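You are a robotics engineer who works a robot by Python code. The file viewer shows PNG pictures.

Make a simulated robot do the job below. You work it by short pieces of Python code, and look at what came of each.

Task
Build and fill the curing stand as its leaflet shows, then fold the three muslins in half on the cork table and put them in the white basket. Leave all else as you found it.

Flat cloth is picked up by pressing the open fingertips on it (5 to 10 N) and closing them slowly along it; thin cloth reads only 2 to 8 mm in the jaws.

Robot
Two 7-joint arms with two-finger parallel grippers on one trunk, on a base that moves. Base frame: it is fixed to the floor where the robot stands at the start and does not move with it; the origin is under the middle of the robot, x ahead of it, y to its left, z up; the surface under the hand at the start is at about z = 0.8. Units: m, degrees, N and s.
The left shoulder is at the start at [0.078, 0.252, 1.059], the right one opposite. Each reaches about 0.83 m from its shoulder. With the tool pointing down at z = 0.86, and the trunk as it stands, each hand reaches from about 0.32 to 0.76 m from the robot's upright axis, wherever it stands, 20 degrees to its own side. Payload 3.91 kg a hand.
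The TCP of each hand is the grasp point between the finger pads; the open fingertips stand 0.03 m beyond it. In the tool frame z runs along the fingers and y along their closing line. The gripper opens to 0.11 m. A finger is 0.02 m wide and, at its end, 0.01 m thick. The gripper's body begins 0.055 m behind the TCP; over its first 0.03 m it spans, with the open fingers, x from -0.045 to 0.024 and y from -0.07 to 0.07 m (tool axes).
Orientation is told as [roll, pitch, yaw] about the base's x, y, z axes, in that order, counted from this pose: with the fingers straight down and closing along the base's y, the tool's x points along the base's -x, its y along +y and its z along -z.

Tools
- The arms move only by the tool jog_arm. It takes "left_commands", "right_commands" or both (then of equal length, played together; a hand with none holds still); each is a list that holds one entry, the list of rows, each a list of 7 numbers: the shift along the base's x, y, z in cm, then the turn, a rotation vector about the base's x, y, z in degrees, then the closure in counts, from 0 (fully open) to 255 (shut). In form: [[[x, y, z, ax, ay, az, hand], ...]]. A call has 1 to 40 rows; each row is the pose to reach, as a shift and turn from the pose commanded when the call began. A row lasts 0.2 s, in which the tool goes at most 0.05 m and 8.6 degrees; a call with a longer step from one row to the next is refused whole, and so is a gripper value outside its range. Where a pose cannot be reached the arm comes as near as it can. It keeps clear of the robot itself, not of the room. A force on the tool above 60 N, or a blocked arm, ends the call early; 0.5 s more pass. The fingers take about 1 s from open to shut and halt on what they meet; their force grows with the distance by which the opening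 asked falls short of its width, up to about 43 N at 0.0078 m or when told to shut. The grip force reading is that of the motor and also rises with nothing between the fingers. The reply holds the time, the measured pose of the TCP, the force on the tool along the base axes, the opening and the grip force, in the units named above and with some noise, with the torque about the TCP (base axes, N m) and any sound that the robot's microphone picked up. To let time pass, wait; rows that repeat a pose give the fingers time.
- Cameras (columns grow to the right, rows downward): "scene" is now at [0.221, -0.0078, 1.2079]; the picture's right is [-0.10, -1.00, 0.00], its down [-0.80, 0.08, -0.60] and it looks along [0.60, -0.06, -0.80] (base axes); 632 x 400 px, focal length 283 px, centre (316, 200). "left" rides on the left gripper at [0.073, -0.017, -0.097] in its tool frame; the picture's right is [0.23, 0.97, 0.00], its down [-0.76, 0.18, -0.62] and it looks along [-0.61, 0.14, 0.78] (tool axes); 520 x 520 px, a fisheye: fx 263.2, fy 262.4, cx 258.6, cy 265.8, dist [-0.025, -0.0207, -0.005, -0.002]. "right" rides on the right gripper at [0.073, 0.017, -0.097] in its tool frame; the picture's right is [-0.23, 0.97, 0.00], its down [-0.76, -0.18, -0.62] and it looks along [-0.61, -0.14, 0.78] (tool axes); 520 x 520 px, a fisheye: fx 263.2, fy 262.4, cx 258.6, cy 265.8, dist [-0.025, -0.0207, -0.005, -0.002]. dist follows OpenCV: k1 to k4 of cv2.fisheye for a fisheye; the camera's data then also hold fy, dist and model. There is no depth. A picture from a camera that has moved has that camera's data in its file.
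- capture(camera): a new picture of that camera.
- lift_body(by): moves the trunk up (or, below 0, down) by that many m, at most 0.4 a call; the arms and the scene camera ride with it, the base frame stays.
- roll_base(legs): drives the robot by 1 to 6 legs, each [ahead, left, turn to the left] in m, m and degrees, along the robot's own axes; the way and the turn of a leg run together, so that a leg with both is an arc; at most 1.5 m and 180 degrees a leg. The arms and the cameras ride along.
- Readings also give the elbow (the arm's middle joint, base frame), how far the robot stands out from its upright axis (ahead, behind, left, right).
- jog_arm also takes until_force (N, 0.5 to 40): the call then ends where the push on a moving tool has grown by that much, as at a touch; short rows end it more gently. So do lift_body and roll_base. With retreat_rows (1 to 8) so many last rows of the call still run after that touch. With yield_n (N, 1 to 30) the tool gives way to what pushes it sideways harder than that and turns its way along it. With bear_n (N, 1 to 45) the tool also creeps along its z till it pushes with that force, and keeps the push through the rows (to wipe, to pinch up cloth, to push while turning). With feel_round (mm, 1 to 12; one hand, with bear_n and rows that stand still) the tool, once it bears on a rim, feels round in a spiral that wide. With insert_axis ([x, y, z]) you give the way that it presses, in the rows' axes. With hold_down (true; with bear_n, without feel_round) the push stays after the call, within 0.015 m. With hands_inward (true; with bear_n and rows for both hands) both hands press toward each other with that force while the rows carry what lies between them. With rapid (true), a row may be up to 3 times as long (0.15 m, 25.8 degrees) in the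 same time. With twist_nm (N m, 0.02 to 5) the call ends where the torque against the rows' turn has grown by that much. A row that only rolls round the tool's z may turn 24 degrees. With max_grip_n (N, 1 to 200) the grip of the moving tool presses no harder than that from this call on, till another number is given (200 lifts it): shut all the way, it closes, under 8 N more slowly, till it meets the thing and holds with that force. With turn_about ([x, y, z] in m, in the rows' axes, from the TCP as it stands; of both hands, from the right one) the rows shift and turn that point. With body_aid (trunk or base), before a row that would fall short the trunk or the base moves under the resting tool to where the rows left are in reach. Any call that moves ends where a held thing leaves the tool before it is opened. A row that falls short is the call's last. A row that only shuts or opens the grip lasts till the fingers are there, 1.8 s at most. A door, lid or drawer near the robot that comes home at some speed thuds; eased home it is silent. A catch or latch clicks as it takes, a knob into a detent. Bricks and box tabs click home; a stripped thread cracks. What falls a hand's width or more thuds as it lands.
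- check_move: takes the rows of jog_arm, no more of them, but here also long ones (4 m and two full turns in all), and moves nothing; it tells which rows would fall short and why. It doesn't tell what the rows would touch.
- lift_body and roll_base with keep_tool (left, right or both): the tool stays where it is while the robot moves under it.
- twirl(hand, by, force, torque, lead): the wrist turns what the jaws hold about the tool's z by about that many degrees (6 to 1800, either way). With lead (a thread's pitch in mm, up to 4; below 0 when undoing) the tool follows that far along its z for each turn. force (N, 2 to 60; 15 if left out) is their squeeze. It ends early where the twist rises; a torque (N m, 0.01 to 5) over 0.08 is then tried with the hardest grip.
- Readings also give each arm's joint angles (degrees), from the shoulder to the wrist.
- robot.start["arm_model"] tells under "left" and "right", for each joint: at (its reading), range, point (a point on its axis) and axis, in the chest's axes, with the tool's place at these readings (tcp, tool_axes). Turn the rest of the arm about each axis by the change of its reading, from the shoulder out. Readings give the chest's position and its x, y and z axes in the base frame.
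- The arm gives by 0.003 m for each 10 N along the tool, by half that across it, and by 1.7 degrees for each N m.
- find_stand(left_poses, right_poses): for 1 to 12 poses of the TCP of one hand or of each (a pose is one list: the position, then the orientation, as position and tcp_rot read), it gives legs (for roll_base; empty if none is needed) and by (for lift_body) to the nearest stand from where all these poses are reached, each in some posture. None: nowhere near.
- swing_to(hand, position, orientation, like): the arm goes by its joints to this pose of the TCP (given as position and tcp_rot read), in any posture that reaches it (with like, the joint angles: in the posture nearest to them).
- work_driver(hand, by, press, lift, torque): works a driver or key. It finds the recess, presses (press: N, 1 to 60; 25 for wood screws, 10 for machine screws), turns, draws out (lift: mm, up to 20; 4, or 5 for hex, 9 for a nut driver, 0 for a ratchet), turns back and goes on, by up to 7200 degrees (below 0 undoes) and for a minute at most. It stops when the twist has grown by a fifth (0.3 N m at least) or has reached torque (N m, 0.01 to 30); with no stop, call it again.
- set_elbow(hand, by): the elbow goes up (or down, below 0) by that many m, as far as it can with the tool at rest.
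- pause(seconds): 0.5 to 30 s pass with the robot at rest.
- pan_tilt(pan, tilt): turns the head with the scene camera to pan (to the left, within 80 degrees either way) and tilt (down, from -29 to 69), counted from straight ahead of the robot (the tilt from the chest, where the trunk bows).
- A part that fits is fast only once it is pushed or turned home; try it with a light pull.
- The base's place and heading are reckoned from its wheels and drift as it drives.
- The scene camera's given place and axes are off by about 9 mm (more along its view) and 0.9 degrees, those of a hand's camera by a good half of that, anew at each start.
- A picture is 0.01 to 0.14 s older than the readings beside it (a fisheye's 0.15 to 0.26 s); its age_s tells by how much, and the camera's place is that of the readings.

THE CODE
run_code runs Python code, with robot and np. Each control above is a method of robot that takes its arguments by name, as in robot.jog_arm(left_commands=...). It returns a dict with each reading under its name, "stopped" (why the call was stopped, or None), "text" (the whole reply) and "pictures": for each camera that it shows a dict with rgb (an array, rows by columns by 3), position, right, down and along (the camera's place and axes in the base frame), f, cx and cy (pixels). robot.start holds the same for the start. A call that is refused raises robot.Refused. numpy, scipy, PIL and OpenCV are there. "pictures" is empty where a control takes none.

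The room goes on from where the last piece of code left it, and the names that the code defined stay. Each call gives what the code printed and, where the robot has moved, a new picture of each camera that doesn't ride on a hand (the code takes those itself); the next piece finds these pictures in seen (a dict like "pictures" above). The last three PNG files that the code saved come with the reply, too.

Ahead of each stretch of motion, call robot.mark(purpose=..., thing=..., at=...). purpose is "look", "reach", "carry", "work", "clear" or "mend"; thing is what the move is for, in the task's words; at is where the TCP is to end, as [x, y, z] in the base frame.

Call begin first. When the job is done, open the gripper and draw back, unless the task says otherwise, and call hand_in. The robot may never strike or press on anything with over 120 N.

Request:
begin()

```text
The code runs in /workdir/runs/start0.
t: 0.0
left_position: [0.4975, 0.2581, 1.0007]
left_tcp_rot: [-0.6, 0.1, 0.1]
left_ft_force: [0.0, 0.0, 0.0]
left_moment: [0.0, 0.0, 0.0]
left_grip_width: 0.1099
left_finger_force: 0.0
left_joint angles: [141.9, 50.5, -92.6, 104.3, 105.5, -98.5, 54.8]
left_elbow: [0.2991, 0.4901, 1.136]
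right_position: [0.3994, -0.1643, 1.0853]
right_tcp_rot: [0.1, -0.3, 0.3]
right_ft_force: [0.0, 0.0, 0.0]
right_moment: [0.0, 0.0, 0.0]
right_grip_width: 0.1099
right_finger_force: 0.1
right_joint angles: [154.1, 41.4, -87.1, 114.6, -58.4, 100.8, -103.4]
right_elbow: [0.306, -0.45, 1.2011]
trunk travel left (down, up): [-0.321, 0.193]
robot x, y, heading: [-0.0023, 0.0018, -0.1]
stands out: [0.55, 0.31, 0.56, 0.51]
chest position: [0.0605, 0.0002, 1.0695]
chest axes: [[0.8438, 0.0, -0.5367], [0.0, 1.0, 0.0], [0.5367, 0.0, 0.8438]]
head pan, tilt: [-5.5, 53.1]
at 0 s; pictures: scene
```

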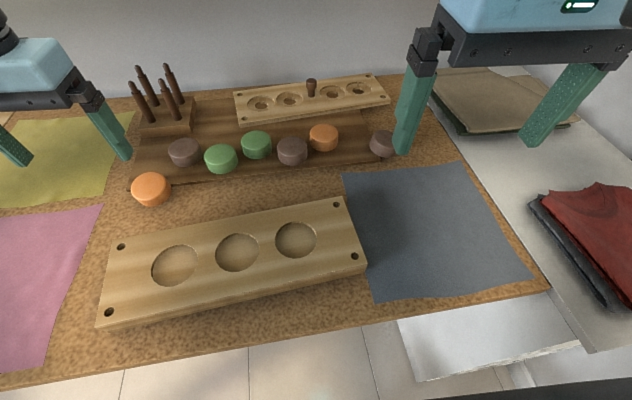

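```python
from PIL import Image
import cv2, json
def save(p, name, s=2):
    im = Image.fromarray(p['rgb'])
    if s!=1: im = im.resize((im.width*s, im.height*s), Image.LANCZOS)
    im.save(name)
print(robot.start.keys())
print({k:v for k,v in robot.start.items() if k not in ('pictures','text')})
r = robot.capture(camera='scene'); print(r.keys())
p0 = r['pictures']['scene']; print({k:v for k,v in p0.items() if k!='rgb'})
save(p0,'scene0.png',3)
pl = robot.capture(camera='left')['pictures']['left']; save(pl,'l0.png')
pr = robot.capture(camera='right')['pictures']['right']; save(pr,'r0.png')
print({k:v for k,v in pl.items() if k!='rgb'})
```

```text
dict_keys(['stopped', 'text', 't', 'left_position', 'left_tcp_rot', 'left_ft_force', 'left_moment', 'left_grip_width', 'left_finger_force', 'left_joint angles', 'left_elbow', 'right_position', 'right_tcp_rot', 'right_ft_force', 'right_moment', 'right_grip_width', 'right_finger_force', 'right_joint angles', 'right_elbow', 'trunk travel left (down, up)', 'robot x, y, heading', 'stands out', 'chest position', 'chest axes', 'head pan, tilt', 'pictures', 'arm_model'])
{'stopped': None, 't': 0.0, 'left_position': [0.4975, 0.2581, 1.0007], 'left_tcp_rot': [-0.6, 0.1, 0.1], 'left_ft_force': [0.0, 0.0, 0.0], 'left_moment': [0.0, 0.0, 0.0], 'left_grip_width': 0.1099, 'left_finger_force': 0.0, 'left_joint angles': [141.9, 50.5, -92.6, 104.3, 105.5, -98.5, 54.8], 'left_elbow': [0.2991, 0.4901, 1.136], 'right_position': [0.3994, -0.1643, 1.0853], 'right_tcp_rot': [0.1, -0.3, 0.3], 'right_ft_force': [0.0, 0.0, 0.0], 'right_moment': [0.0, 0.0, 0.0], 'right_grip_width': 0.1099, 'right_finger_force': 0.1, 'right_joint angles': [154.1, 41.4, -87.1, 114.6, -58.4, 100.8, -103.4], 'right_elbow': [0.306, -0.45, 1.2011], 'trunk travel left (down, up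)': [-0.321, 0.193], 'robot x, y, heading': [-0.0023, 0.0018, -0.1], 'stands out': [0.55, 0.31, 0.56, 0.51], 'chest position': [0.0605, 0.0002, 1.0695], 'chest axes': [[0.8438, 0.0, -0.5367], [0.0, 1.0, 0.0], [0.5367, 0.0, 0.8438]], 'head pan, tilt': [-5.5, 53.1], 'arm_model': {'left': {'at': [141.89, 50.51, -92.64, 104.28, 105.52, -98.48, 54.82], 'range': [[-66.0, 170.0], [-23.0, 147.0], [-147.0, 147.0], [2.0, 144.0], [-164.0, 164.0], [-115.0, 115.0], [-172.0, 172.0]], 'point': [[0.02, 0.182, 0.0], [0.02, 0.252, 0.0], [0.0592, 0.329, 0.05], [0.166, 0.4898, 0.1839], [0.2204, 0.4283, 0.2456], [0.3039, 0.2599, 0.3369], [0.3333, 0.2593, 0.2904]], 'axis': [[0.0, -1.0, 0.0], [-0.7868, 0.0, 0.6172], [-0.3925, -0.7717, -0.5004], [0.7641, 0.0293, -0.6445], [-0.3993, 0.8061, -0.4368], [-0.6927, -0.5774, -0.4323], [-0.5352, 0.0097, 0.8446]], 'slides': [False, False, False, False, False, False, False], 'tcp': [0.4056, 0.258, 0.1764], 'tool_axes': [[-0.8447, -0.0015, -0.5353], [0.0039, 1.0, -0.009], [0.5352, -0.0097, -0.8446]]}, 'right': {'at': [154.08, 41.45, -87.14, 114.59, -58.37, 100.76, -103.43], 'range': [[-66.0, 170.0], [-23.0, 147.0], [-147.0, 147.0], [2.0, 144.0], [-164.0, 164.0], [-115.0, 115.0], [-172.0, 172.0]], 'point': [[0.02, -0.182, 0.0], [0.02, -0.252, 0.0], [0.0527, -0.3181, 0.0673], [0.1364, -0.4498, 0.2428], [0.1568, -0.3645, 0.2964], [0.1747, -0.1648, 0.3549], [0.2045, -0.1647, 0.3087]], 'axis': [[0.0, -1.0, 0.0], [0.8994, 0.0, -0.4372], [0.3277, -0.6619, 0.6741], [-0.9127, -0.0374, 0.4069], [0.0856, 0.9562, 0.2799], [-0.8188, 0.2276, -0.527], [0.5417, 0.0024, -0.8406]], 'slides': [False, False, False, False, False, False, False], 'tcp': [0.2776, -0.1643, 0.1952], 'tool_axes': [[-0.8406, -0.0049, -0.5417], [-0.0054, 1.0, -0.0007], [0.5417, 0.0024, -0.8406]]}}}
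dict_keys(['stopped', 'text', 'taken', 'pictures'])
{'position': array([ 0.221 , -0.0078,  1.2079]), 'right': array([-0.0958, -0.9954,  0.    ]), 'down': array([-0.7958,  0.0766, -0.6007]), 'along': array([ 0.598 , -0.0576, -0.7994]), 'f': 282.8, 'cx': 316.0, 'cy': 200.0, 'age_s': 0.042}
{'position': array([0.4244, 0.2412, 1.0981]), 'right': array([-0.2288,  0.9735, -0.0085]), 'down': array([0.7621, 0.1846, 0.6207]), 'along': array([ 0.6057,  0.1355, -0.784 ]), 'f': 263.2, 'cx': 258.6, 'cy': 265.8, 'fy': 262.4, 'dist': array([-0.025 , -0.0207, -0.005 , -0.002 ]), 'model': 'fisheye', 'age_s': 0.201}
at 0 s; pictures: scene0.png, l0.png, r0.png
```

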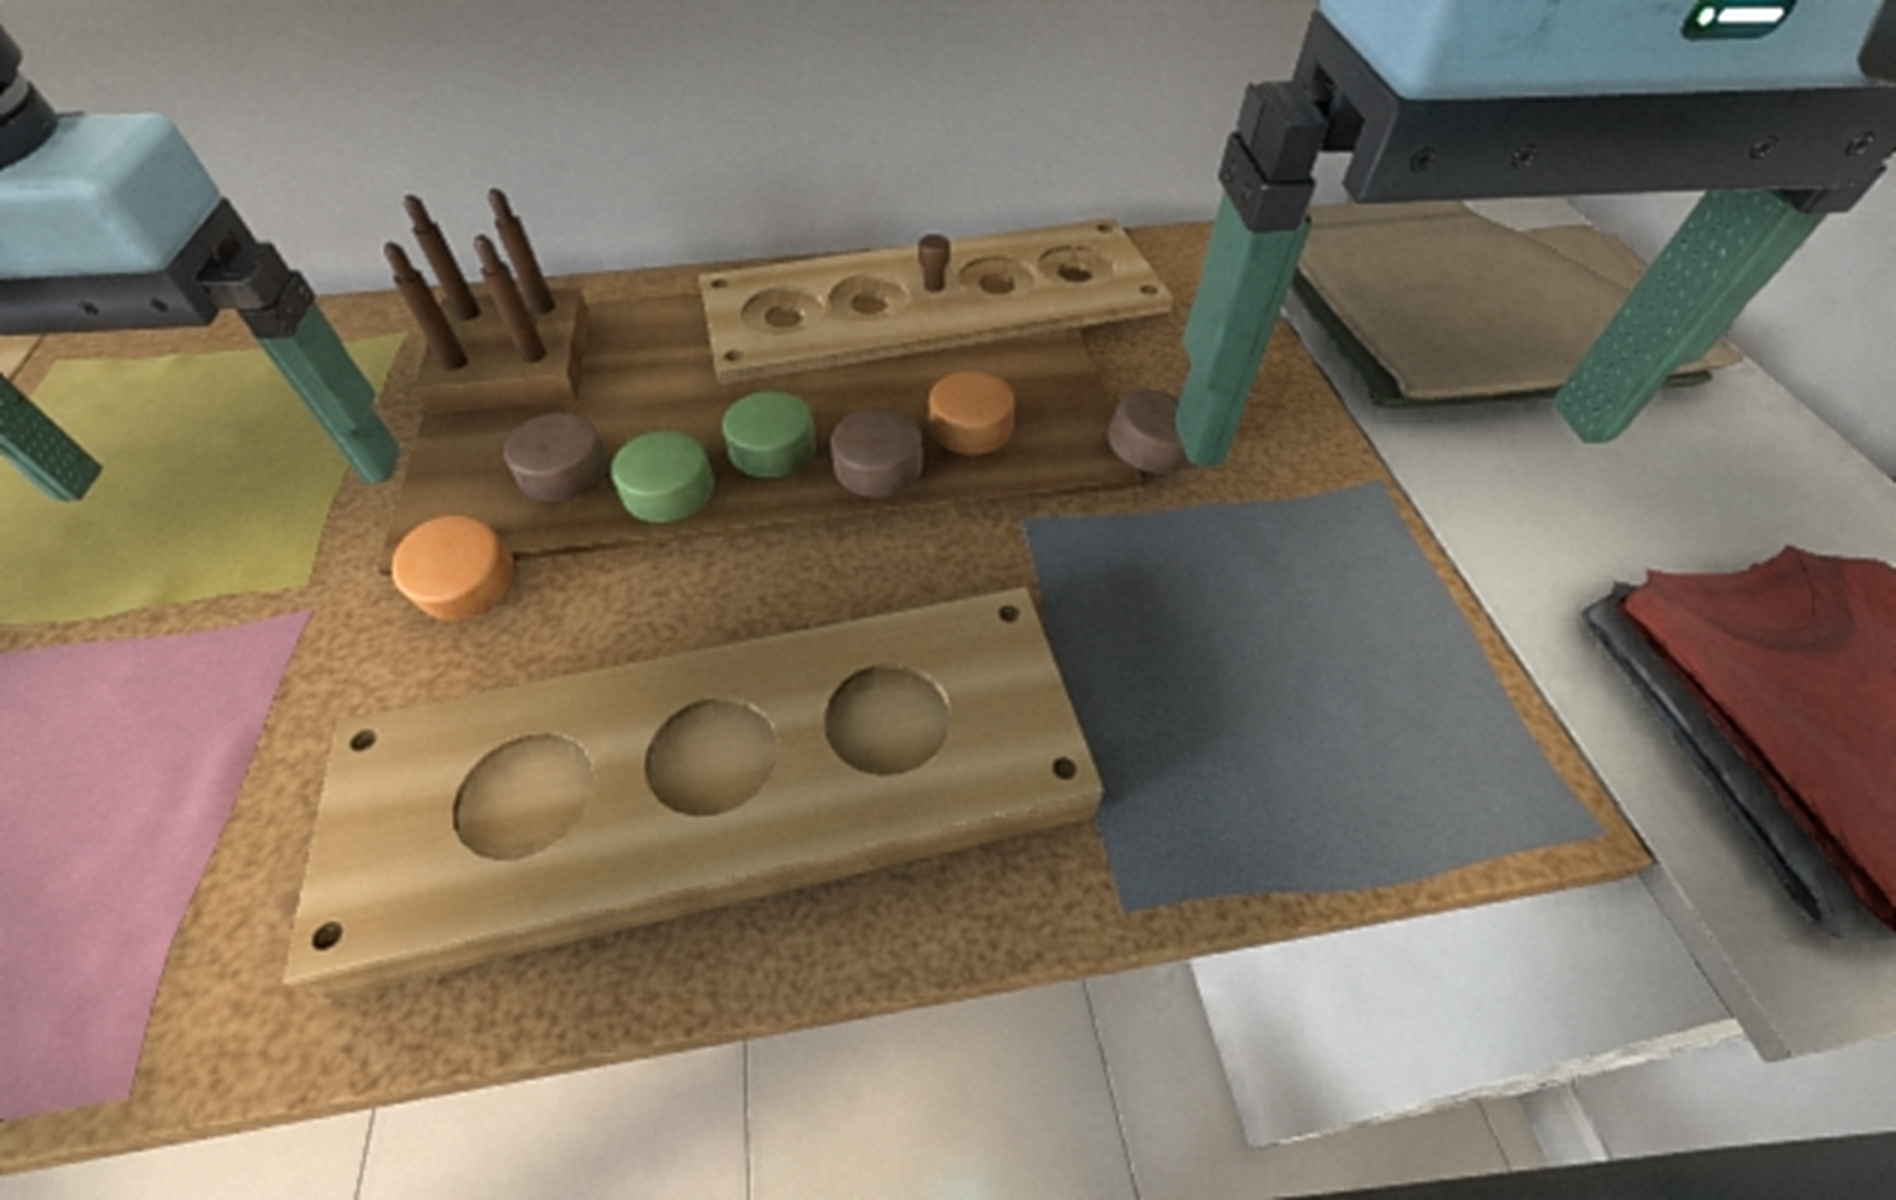

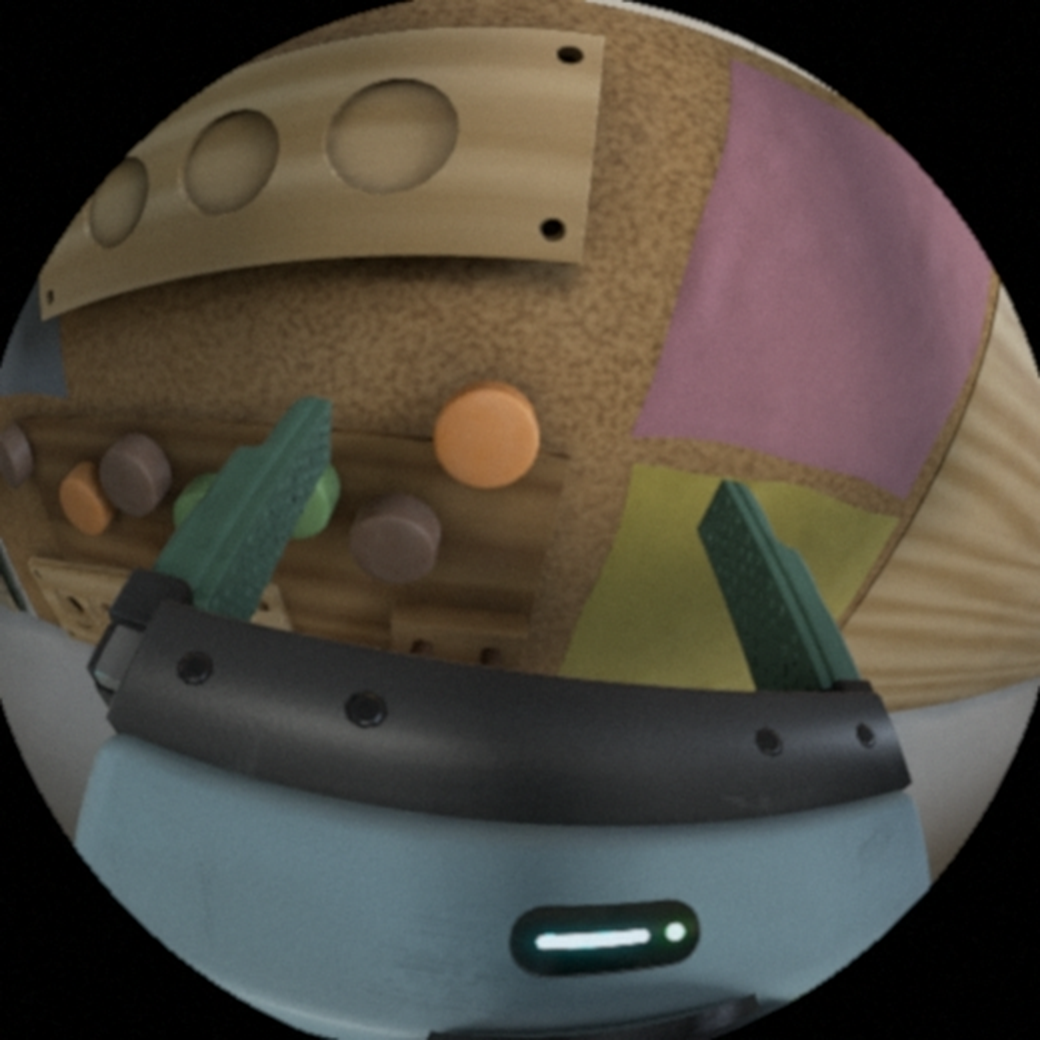

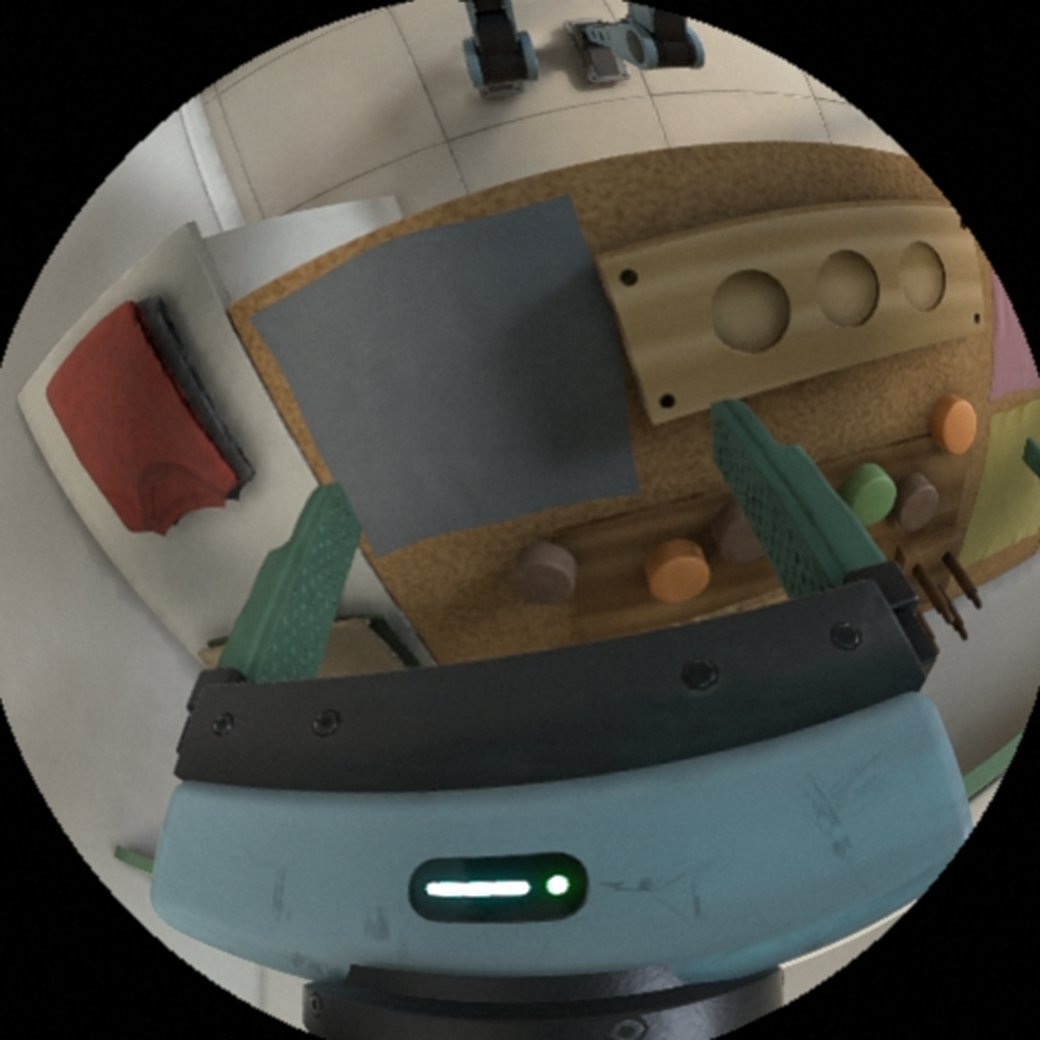

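```python
robot.mark(purpose='look', thing='leaflet and white basket', at=[0.4975,0.2581,1.0007])
r = robot.pan_tilt(pan=45, tilt=30); print(r['text'])
pA = r['pictures'].get('scene') or robot.capture(camera='scene')['pictures']['scene']; save(pA,'sA.png',2)
```

```text
t: 1.6
left_position: [0.4975, 0.2581, 1.0007]
left_tcp_rot: [-0.6, 0.1, 0.1]
left_ft_force: [-0.1, 0.0, 0.0]
left_moment: [0.0, -0.01, 0.0]
left_grip_width: 0.1099
left_finger_force: 0.0
left_joint angles: [141.9, 50.5, -92.6, 104.3, 105.5, -98.5, 54.8]
left_elbow: [0.2991, 0.4901, 1.136]
right_position: [0.3994, -0.1643, 1.0853]
right_tcp_rot: [0.1, -0.3, 0.3]
right_ft_force: [0.0, 0.0, -0.1]
right_moment: [0.0, 0.0, 0.0]
right_grip_width: 0.1099
right_finger_force: 0.1
right_joint angles: [154.1, 41.4, -87.1, 114.6, -58.4, 100.8, -103.4]
right_elbow: [0.306, -0.45, 1.2011]
trunk travel left (down, up): [-0.321, 0.193]
robot x, y, heading: [-0.0022, 0.0018, -0.1]
stands out: [0.55, 0.31, 0.56, 0.51]
chest position: [0.0605, 0.0002, 1.0695]
chest axes: [[0.8438, 0.0, -0.5367], [0.0, 1.0, 0.0], [0.5367, 0.0, 0.8438]]
head pan, tilt: [45.1, 30.1]
at 2 s; pictures: scene, sA.png
```

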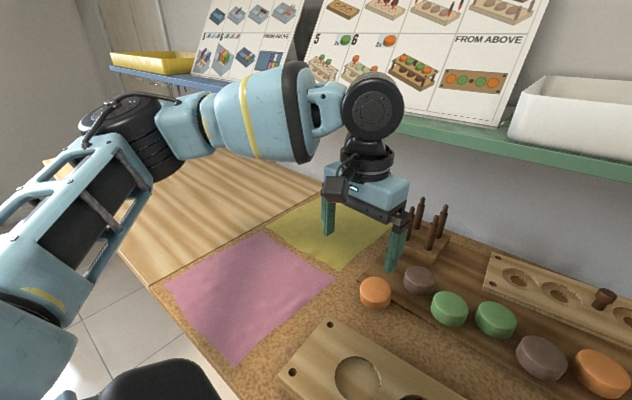

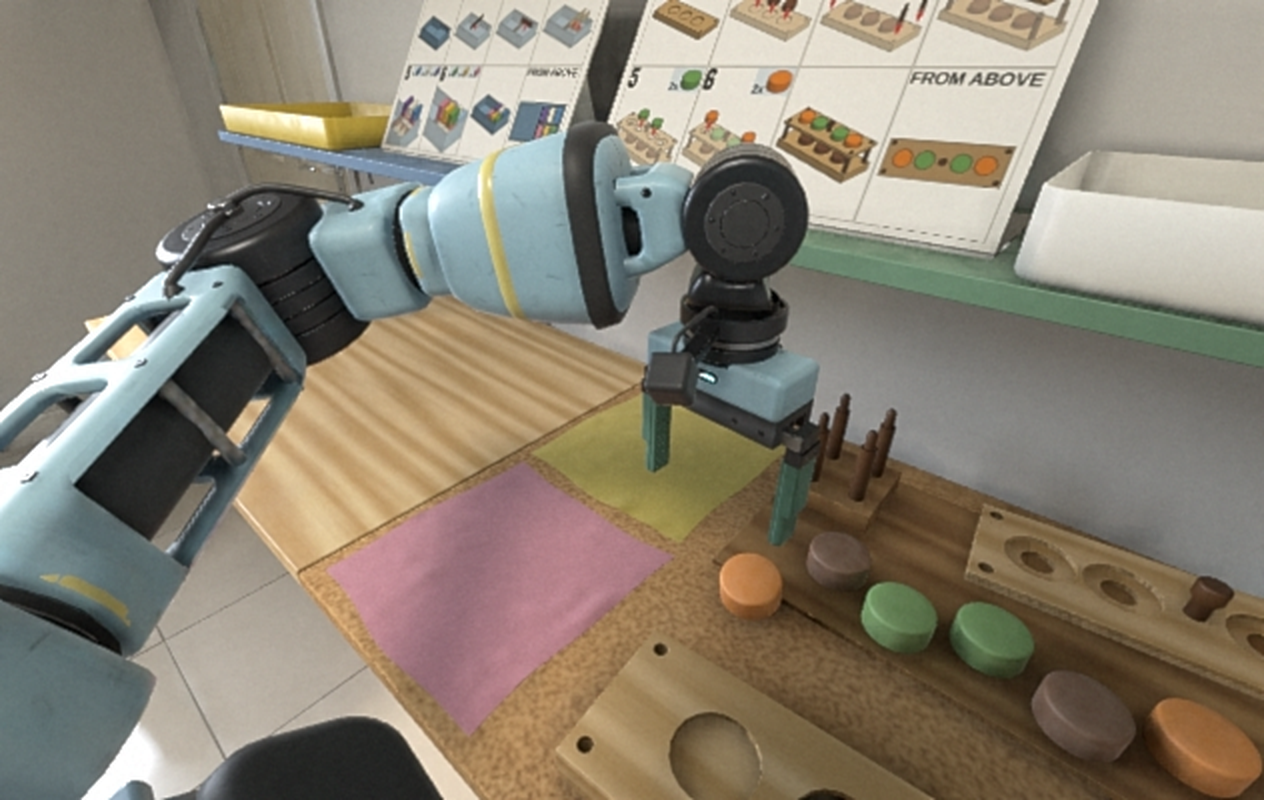

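```python
robot.mark(purpose='look', thing='leaflet', at=[0.4975,0.2581,1.0007])
r = robot.pan_tilt(pan=14, tilt=0)
pB = robot.capture(camera='scene')['pictures']['scene']; save(pB,'sB.png',3)
print({k:v for k,v in pB.items() if k!='rgb'})
```

```text
{'position': array([0.2394, 0.025 , 1.2999]), 'right': array([ 0.2428, -0.9701,  0.    ]), 'down': array([-1.6e-03, -4.0e-04, -1.0e+00]), 'along': array([ 0.9701,  0.2428, -0.0017]), 'f': 282.8, 'cx': 316.0, 'cy': 200.0, 'age_s': 0.028}
at 3 s; pictures: scene, sB.png
```

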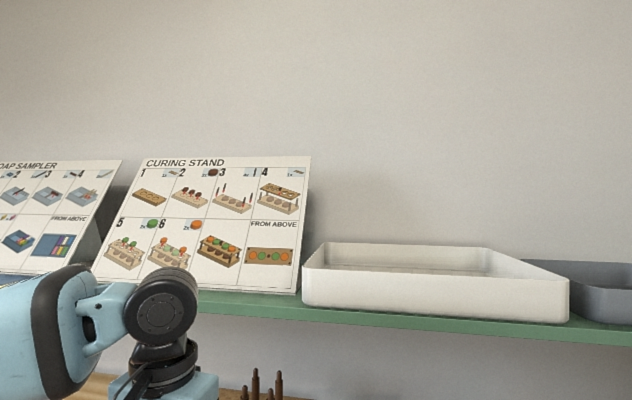

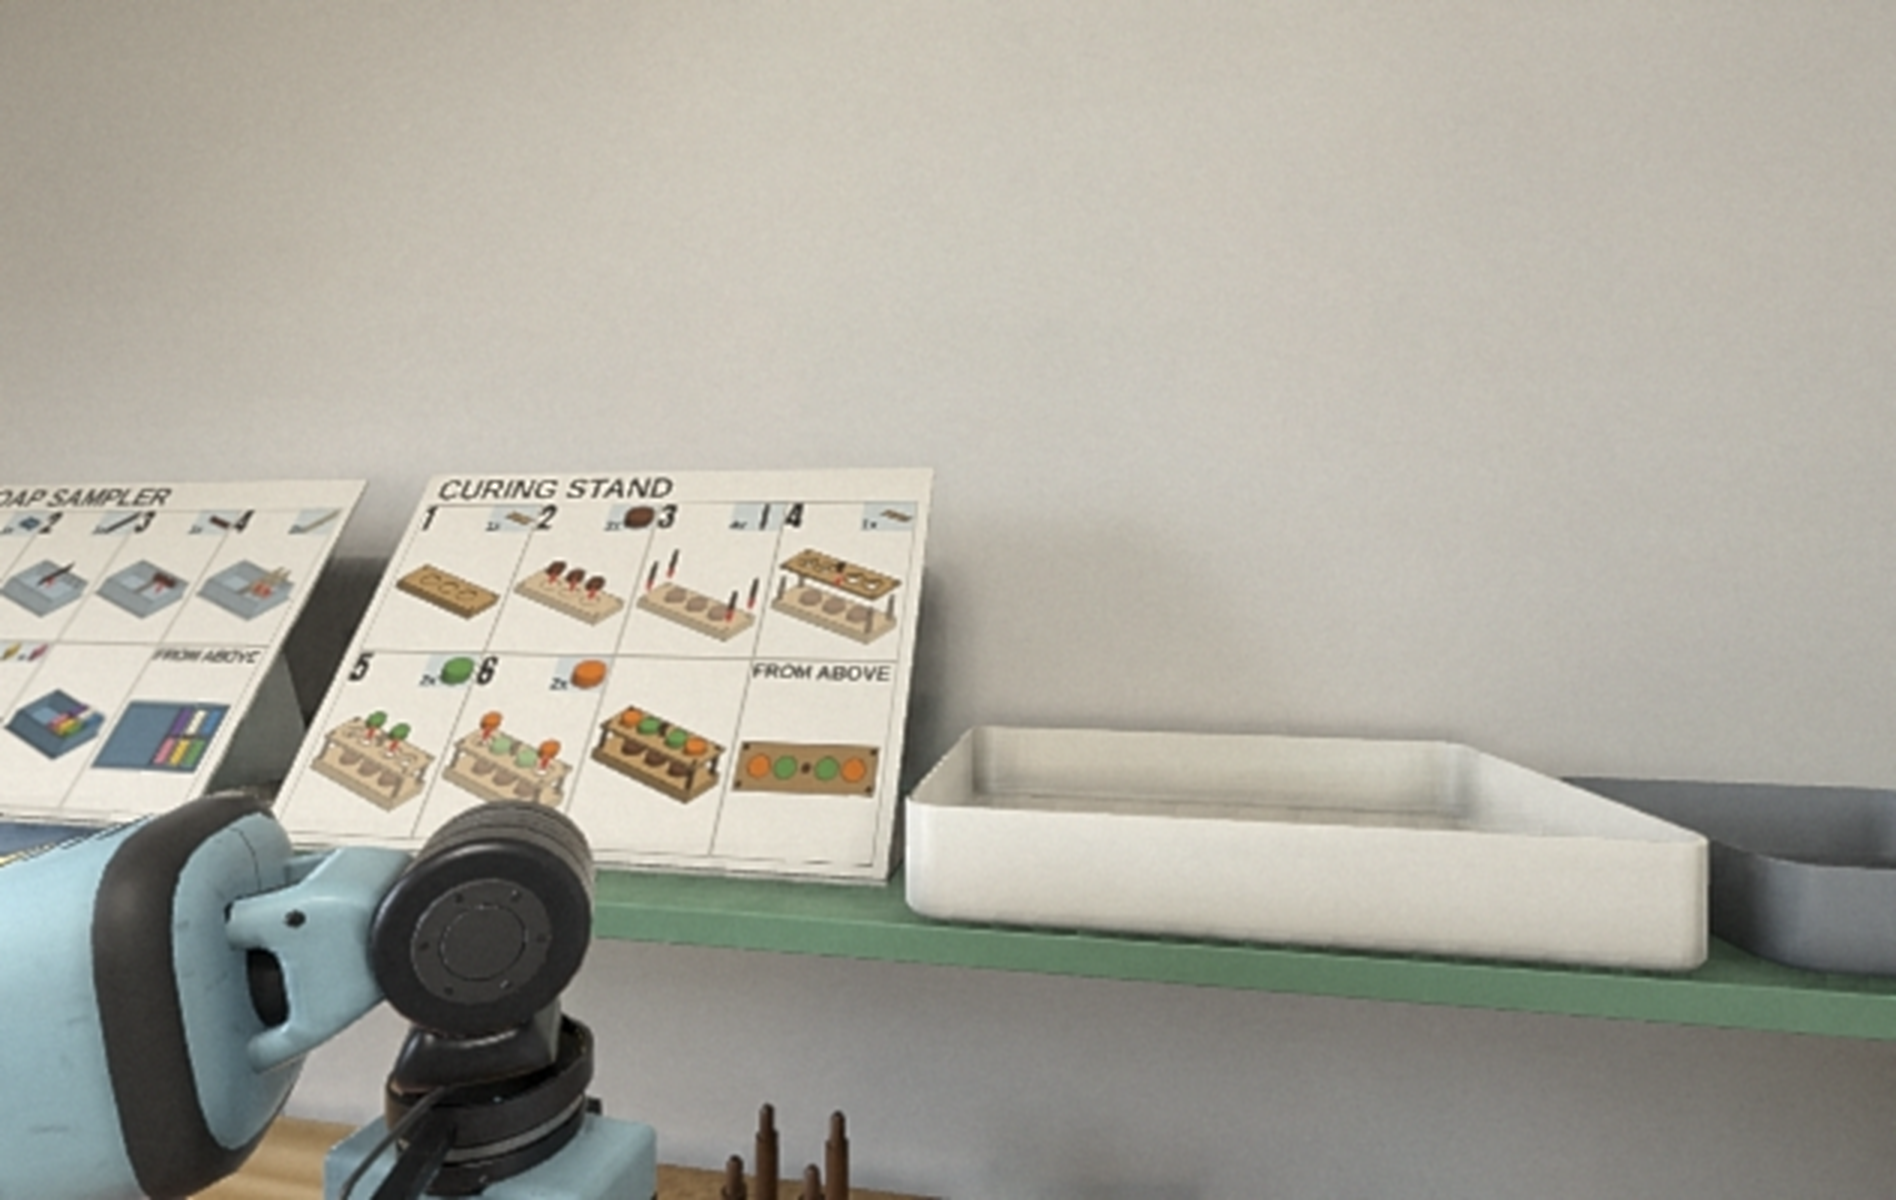

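```python
def avgcap(cam, n=8):
    ps=[robot.capture(camera=cam)['pictures'][cam] for _ in range(n)]
    p=dict(ps[-1]); p['rgbf']=np.mean([q['rgb'].astype(float) for q in ps],0); p['rgb']=p['rgbf'].round().astype(np.uint8)
    return p
def crop(p, box, name, s=6):
    im=Image.fromarray(p['rgb']).crop(box); im=im.resize((im.width*s, im.height*s), Image.BICUBIC); im.save(name)
pB=avgcap('scene')
crop(pB,(85,150,320,300),'leaf.png',7)
crop(pA,(295,0,560,135),'leafA.png',6)
```

```text
at 3 s; pictures: leaf.png, leafA.png
```

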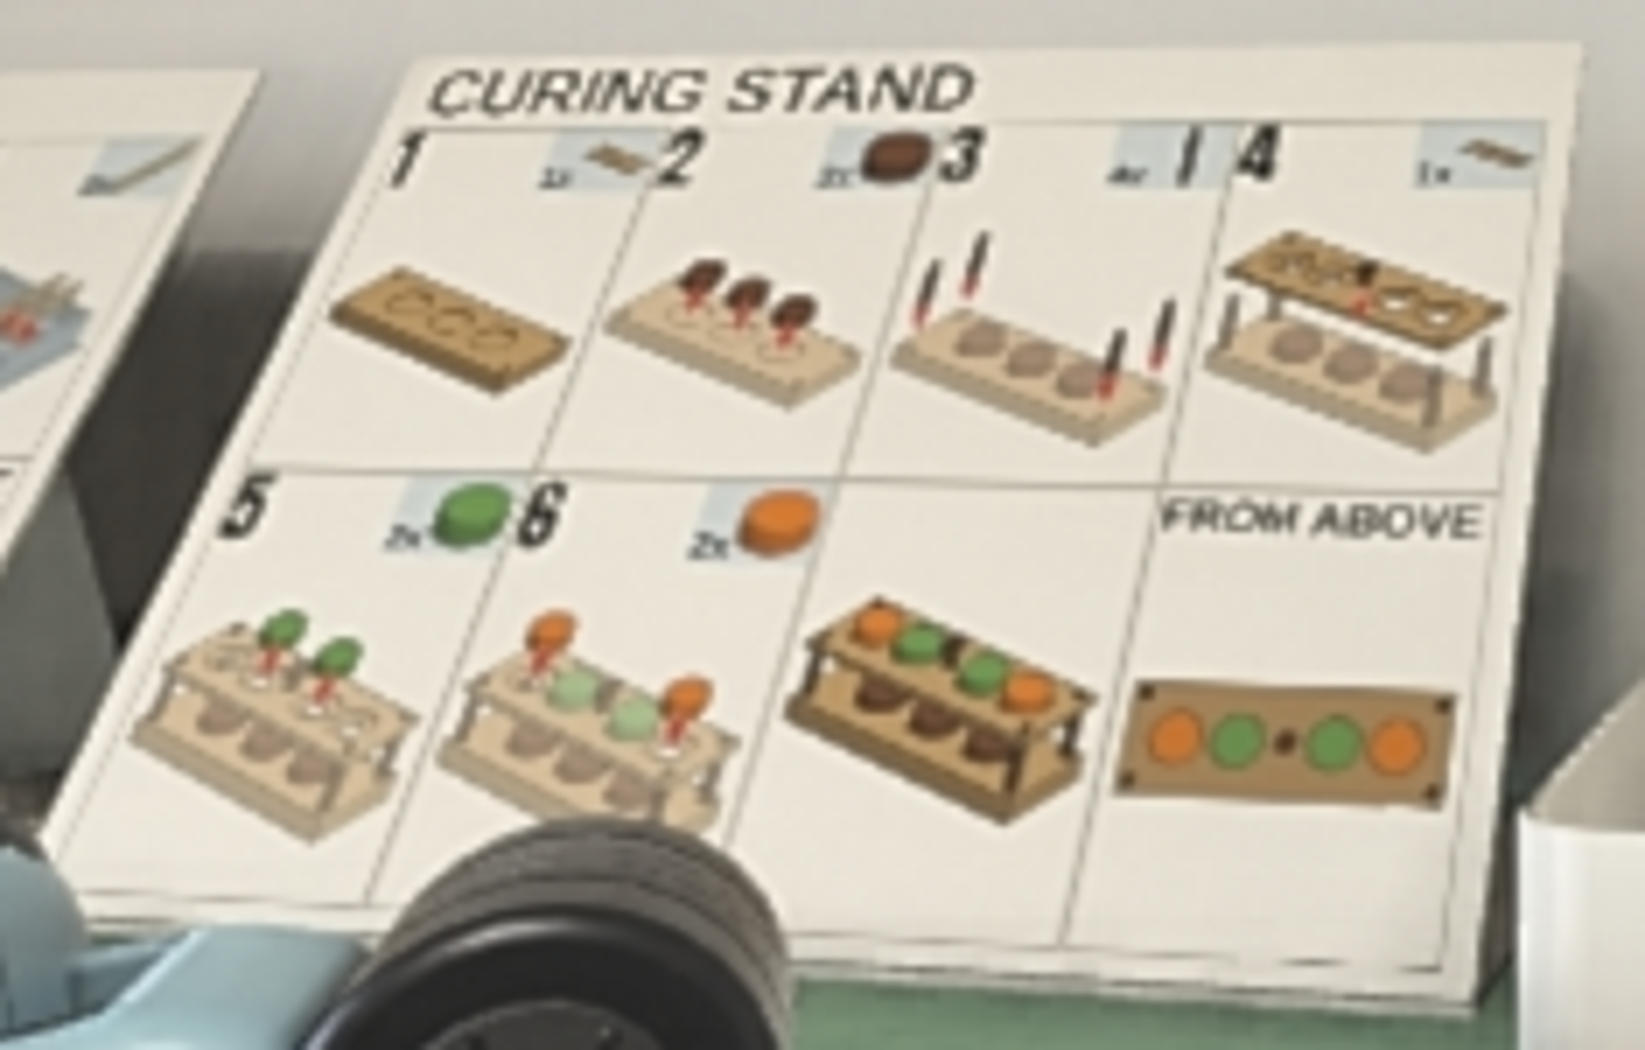

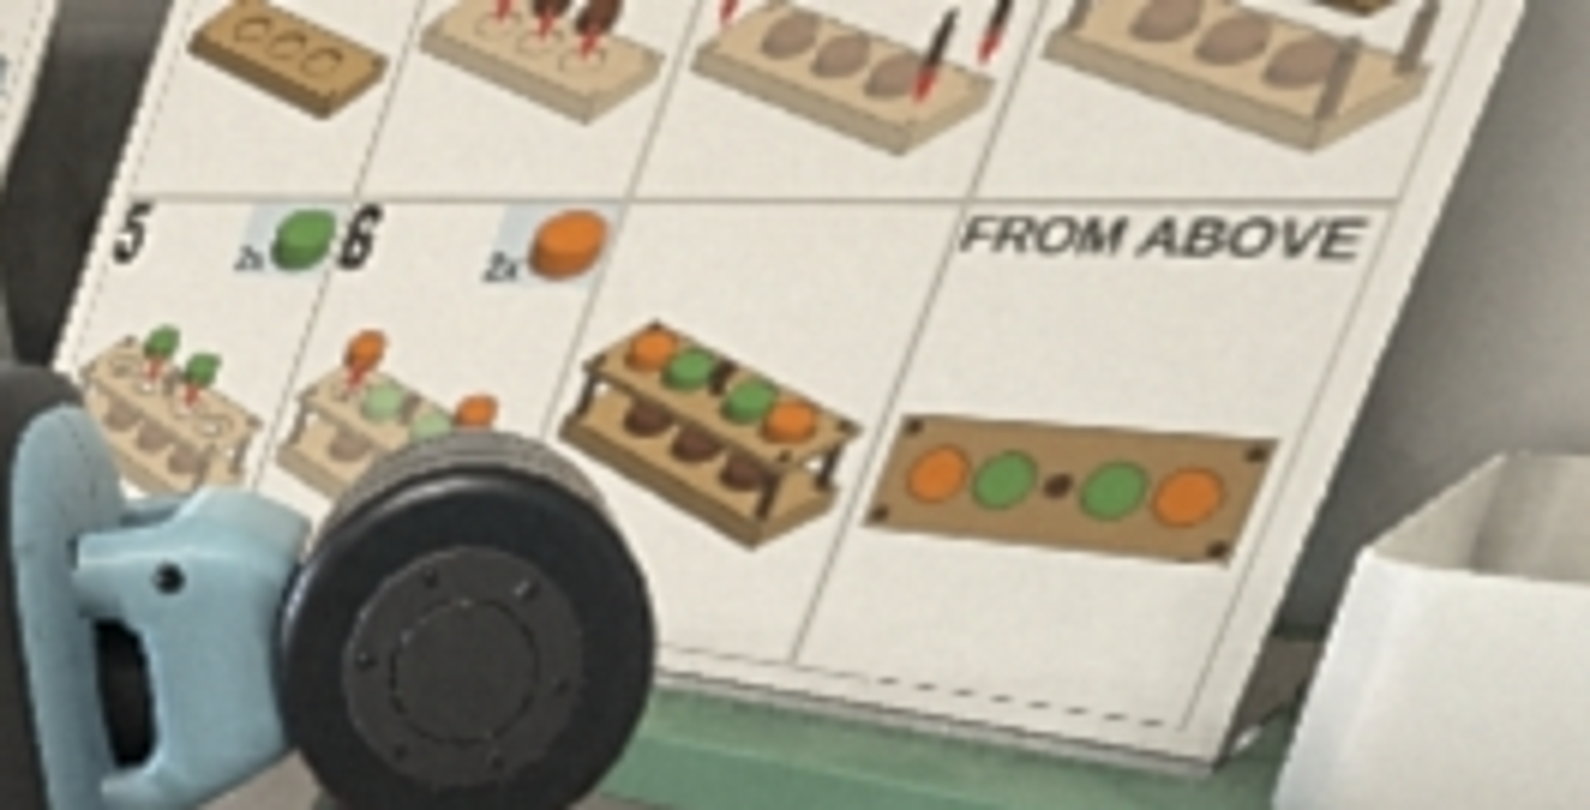

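```python
pl=avgcap('left'); pr=avgcap('right')
robot.mark(purpose='look', thing='white basket and the cork table', at=[0.4975,0.2581,1.0007])
r = robot.pan_tilt(pan=-45, tilt=30)
pC=avgcap('scene',4); save(pC,'sC.png',2)
r = robot.pan_tilt(pan=8, tilt=48)
pD=avgcap('scene'); save(pD,'sD.png',3)
for p in (pA,pB,pC,pD): print({k:v for k,v in p.items() if k not in('rgb','rgbf')})
```

```text
{'position': array([0.2113, 0.0719, 1.2452]), 'right': array([ 0.7082, -0.706 ,  0.    ]), 'down': array([-0.3537, -0.3549, -0.8654]), 'along': array([ 0.611 ,  0.6129, -0.501 ]), 'f': 282.8, 'cx': 316.0, 'cy': 200.0, 'age_s': 0.034}
{'position': array([0.2394, 0.025 , 1.2999]), 'right': array([ 0.2428, -0.9701,  0.    ]), 'down': array([-1.6e-03, -4.0e-04, -1.0e+00]), 'along': array([ 0.9701,  0.2428, -0.0017]), 'f': 282.8, 'cx': 316.0, 'cy': 200.0, 'age_s': 0.028}
{'position': array([ 0.2115, -0.0717,  1.2454]), 'right': array([-0.7065, -0.7077,  0.    ]), 'down': array([-0.3535,  0.353 , -0.8663]), 'along': array([ 0.6131, -0.612 , -0.4996]), 'f': 282.8, 'cx': 316.0, 'cy': 200.0, 'age_s': 0.02}
{'position': array([0.2263, 0.0121, 1.2156]), 'right': array([ 0.1381, -0.9904,  0.    ]), 'down': array([-0.735 , -0.1025, -0.6703]), 'along': array([ 0.6639,  0.0926, -0.7421]), 'f': 282.8, 'cx': 316.0, 'cy': 200.0, 'age_s': 0.042}
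at 6 s; pictures: scene, sC.png, sD.png
```

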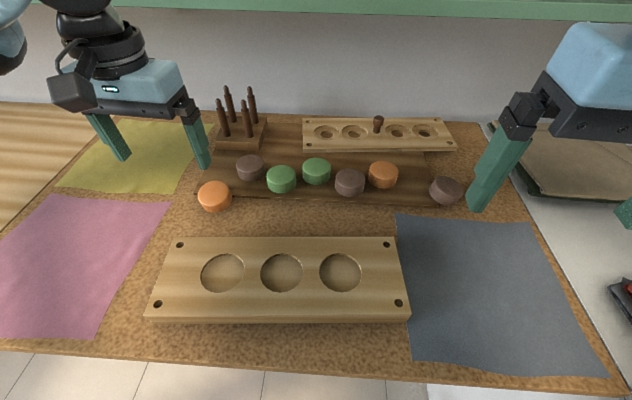

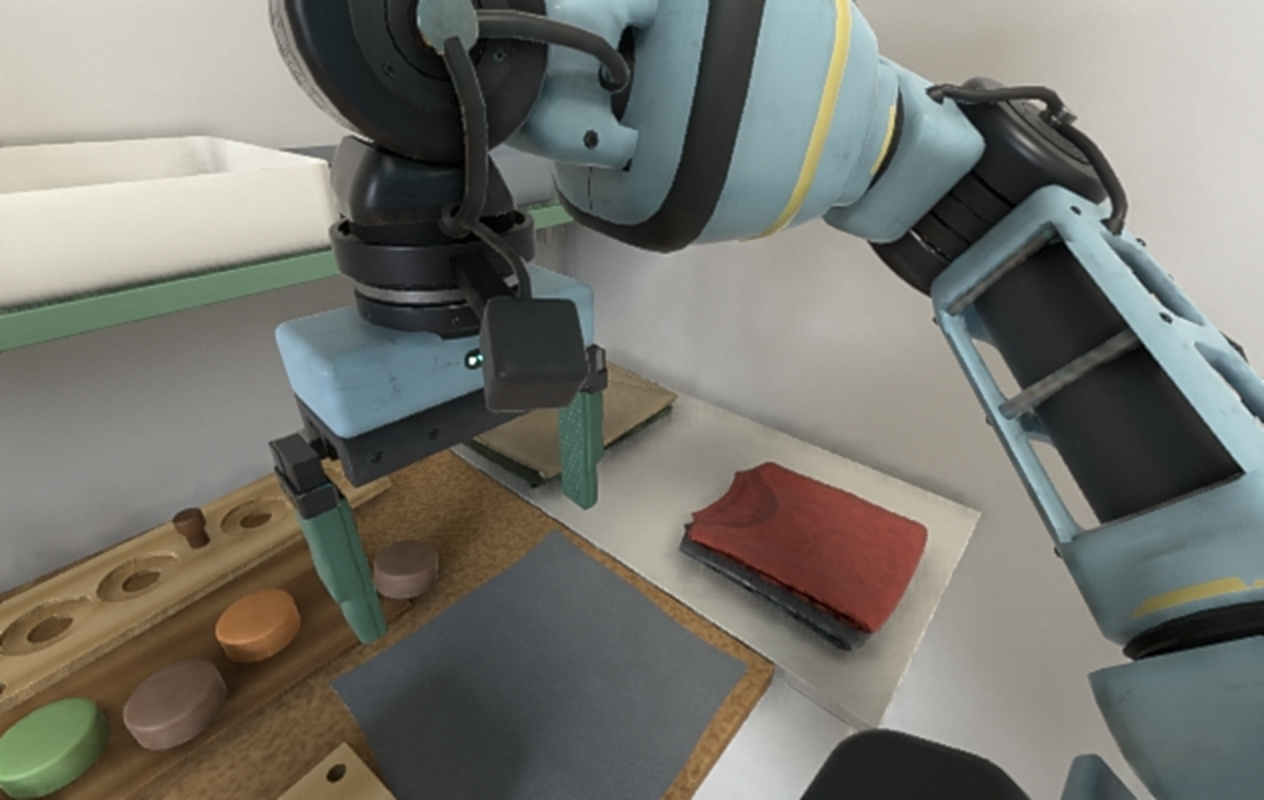

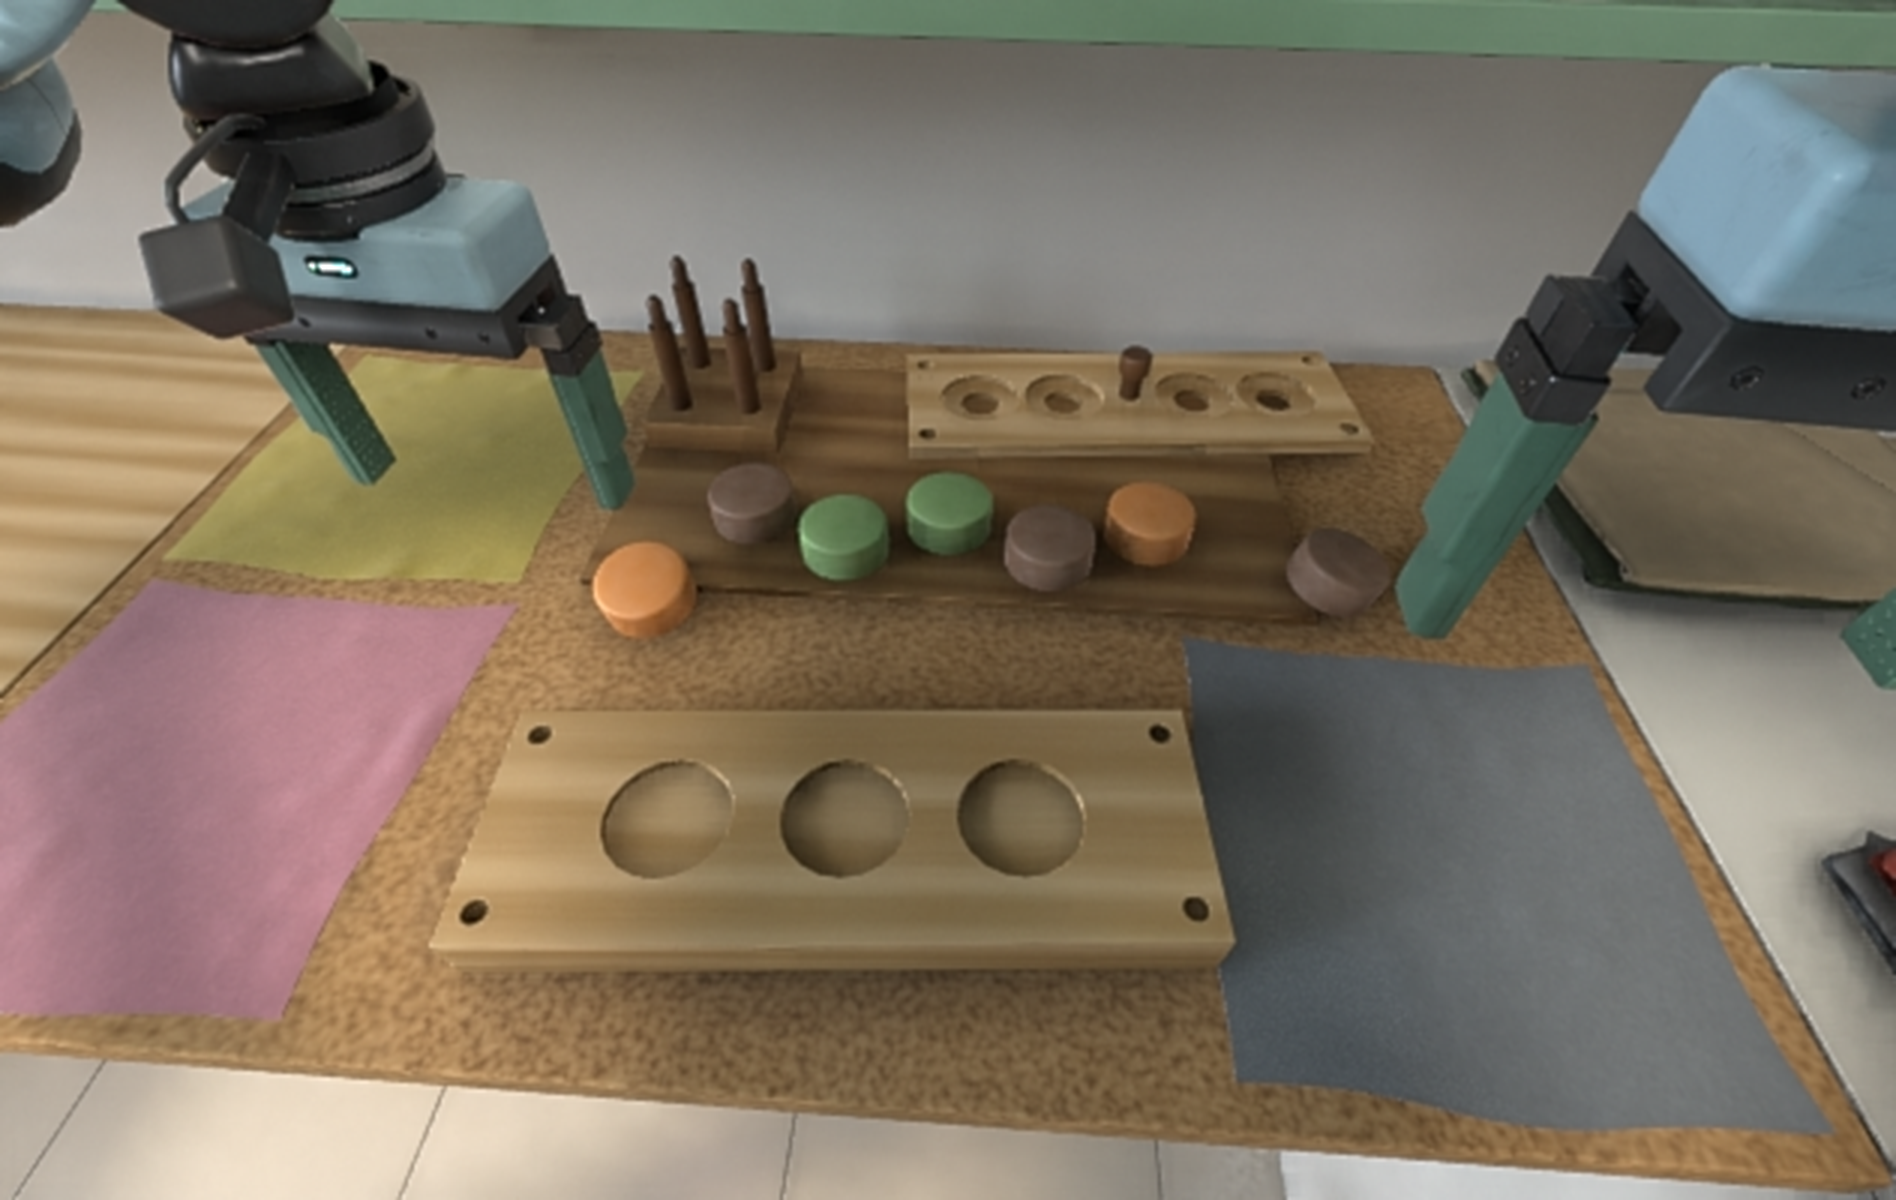

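```python
from scipy.spatial.transform import Rotation as Rot
from scipy.optimize import least_squares
np.set_printoptions(precision=4, suppress=True, linewidth=150)
def Rc(p): 
    M=np.array([p['right'],p['down'],p['along']],float).T
    U,S,V=np.linalg.svd(M); return U@V
def ray(p,u,v):
    if p.get('model')=='fisheye':
        x=(u-p['cx'])/p['f']; y=(v-p['cy'])/p['fy']; td=np.hypot(x,y); k=p['dist']; t=td
        for _ in range(30):
            f=t*(1+k[0]*t**2+k[1]*t**4+k[2]*t**6+k[3]*t**8)-td
            df=1+3*k[0]*t**2+5*k[1]*t**4+7*k[2]*t**6+9*k[3]*t**8
            t-=f/df
        d=np.array([np.sin(t)*x/max(td,1e-9),np.sin(t)*y/max(td,1e-9),np.cos(t)])
    else:
        d=np.array([(u-p['cx'])/p['f'],(v-p['cy'])/p['f'],1.0])
    d=Rc(p)@d; return d/np.linalg.norm(d)
def proj(p,X):
    X=np.asarray(X,float); c=(X-np.array(p['position']))@Rc(p)
    x,y,z=c[...,0],c[...,1],c[...,2]
    if p.get('model')=='fisheye':
        r=np.hypot(x,y); t=np.arctan2(r,z); k=p['dist']
        td=t*(1+k[0]*t**2+k[1]*t**4+k[2]*t**6+k[3]*t**8)
        td=np.where(t>1.35,10,td)
        return np.stack([p['cx']+p['f']*td*x/np.maximum(r,1e-9),p['cy']+p['fy']*td*y/np.maximum(r,1e-9)],-1)
    return np.stack([p['cx']+p['f']*x/z,p['cy']+p['f']*y/z],-1)
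def onz(p,u,v,z):
    d=ray(p,u,v); o=np.array(p['position']); return o+d*(z-o[2])/d[2]
def tri(obs):
    A=np.zeros((3,3)); b=np.zeros(3)
    for p,u,v in obs:
        d=ray(p,u,v); M=np.eye(3)-np.outer(d,d); A+=M; b+=M@np.array(p['position'])
    X=np.linalg.solve(A,b)
    res=[round(float(np.linalg.norm(np.cross(X-np.array(p['position']),ray(p,u,v))))*1000,1) for p,u,v in obs]
    return X,res
def ortho(p,x0,x1,y0,y1,z,mm=1.0,name=None,grid=0.05):
    # picture up = +x, picture left = +y
    xs=np.arange(x1,x0,-mm/1000); ys=np.arange(y1,y0,-mm/1000)
    Xg,Yg=np.meshgrid(xs,ys,indexing='ij')
    uv=proj(p,np.stack([Xg,Yg,np.full_like(Xg,z)],-1))-0.5
    im=cv2.remap(p['rgb'],uv[...,0].astype(np.float32),uv[...,1].astype(np.float32),cv2.INTER_CUBIC)
    im=np.ascontiguousarray(im)
    if grid:
        ov=im.copy()
        for x in np.arange(np.ceil(x0/grid)*grid,x1,grid):
            r=int(round((x1-x)*1000/mm)); cv2.line(ov,(0,r),(im.shape[1],r),(0,255,255),1); cv2.putText(im,f'{x:.2f}',(2,r-2),0,0.45,(255,255,255),1);cv2.putText(ov,f'{x:.2f}',(2,r-2),0,0.45,(255,255,255),1)
        for y in np.arange(np.ceil(y0/grid)*grid,y1,grid):
            c=int(round((y1-y)*1000/mm)); cv2.line(ov,(c,0),(c,im.shape[0]),(0,255,255),1); cv2.putText(im,f'{y:.2f}',(c+2,12),0,0.45,(255,255,255),1);cv2.putText(ov,f'{y:.2f}',(c+2,12),0,0.45,(255,255,255),1)
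        im=cv2.addWeighted(im,0.7,ov,0.3,0)
    if name: Image.fromarray(im).save(name)
    return im
H={'FL':[(pD,539/3,735/3),(p0,362/3,740/3),(pA,659/2,649/2),(pl,553/2,229/2),(pr,977/2,318/2)],
   'NL':[(pD,473/3,912/3),(p0,326/3,936/3),(pA,584/2,745/2),(pl,569/2,54/2)],
   'FR':[(pD,1159/3,734/3),(p0,1009/3,613/3),(pC,336/2,773/2),(pl,50/2,297/2),(pr,667/2,401/2)],
   'NR':[(pD,1196/3,909/3),(p0,1064/3,768/3),(pr,628/2,277/2)]}
for k,o in H.items(): print(k,*tri(o))
print('blue far-left',*tri([(pD,1185/3,640/3),(p0,1024/3,521/3),(pr,639/2,491/2),(pl,68/2,397/2),(pC,332/2,685/2)]))
print('blue near-right',*tri([(pD,1833/3,1133/3),(p0,1603/3,835/3),(pr,252/2,317/2),(pC,747/2,662/2)]))
print('pink far-right',*tri([(pD,519/3,605/3),(p0,313/3,610/3),(pl,634/2,436/2),(pA,671/2,559/2)]))
print('pink near-right',*tri([(pD,281/3,1019/3),(p0,131/3,1096/3),(pl,733/2,60/2),(pA,471/2,735/2)]))
print('orange L top',*tri([(pD,644/3,580/3),(p0,452/3,558/3),(pl,486/2,440/2),(pr,958/2,425/2)]))
ortho(pD,0.25,0.9,-0.45,0.6,0.80,0.7,'oD.png')
```

```text
FL [0.4433 0.2634 0.8337] [1.8, 3.0, 6.9, 2.4, 4.6]
NL [0.3456 0.246  0.8387] [2.0, 3.5, 6.2, 1.4]
FR [ 0.4941 -0.071   0.8381] [9.7, 7.9, 4.6, 6.5, 8.0]
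NR [ 0.4098 -0.0851  0.8048] [1.6, 1.6, 3.1]
blue far-left [ 0.5952 -0.0962  0.8008] [9.9, 8.6, 9.2, 7.8, 3.5]
blue near-right [ 0.3733 -0.4041  0.7372] [4.6, 4.7, 4.1, 10.1]
pink far-right [0.5673 0.3574 0.7812] [2.1, 3.1, 2.9, 7.6]
pink near-right [0.2987 0.3298 0.8039] [2.8, 4.7, 3.6, 4.3]
orange L top [0.5687 0.2545 0.8264] [2.9, 4.0, 2.8, 4.3]
at 6 s; pictures: oD.png
```

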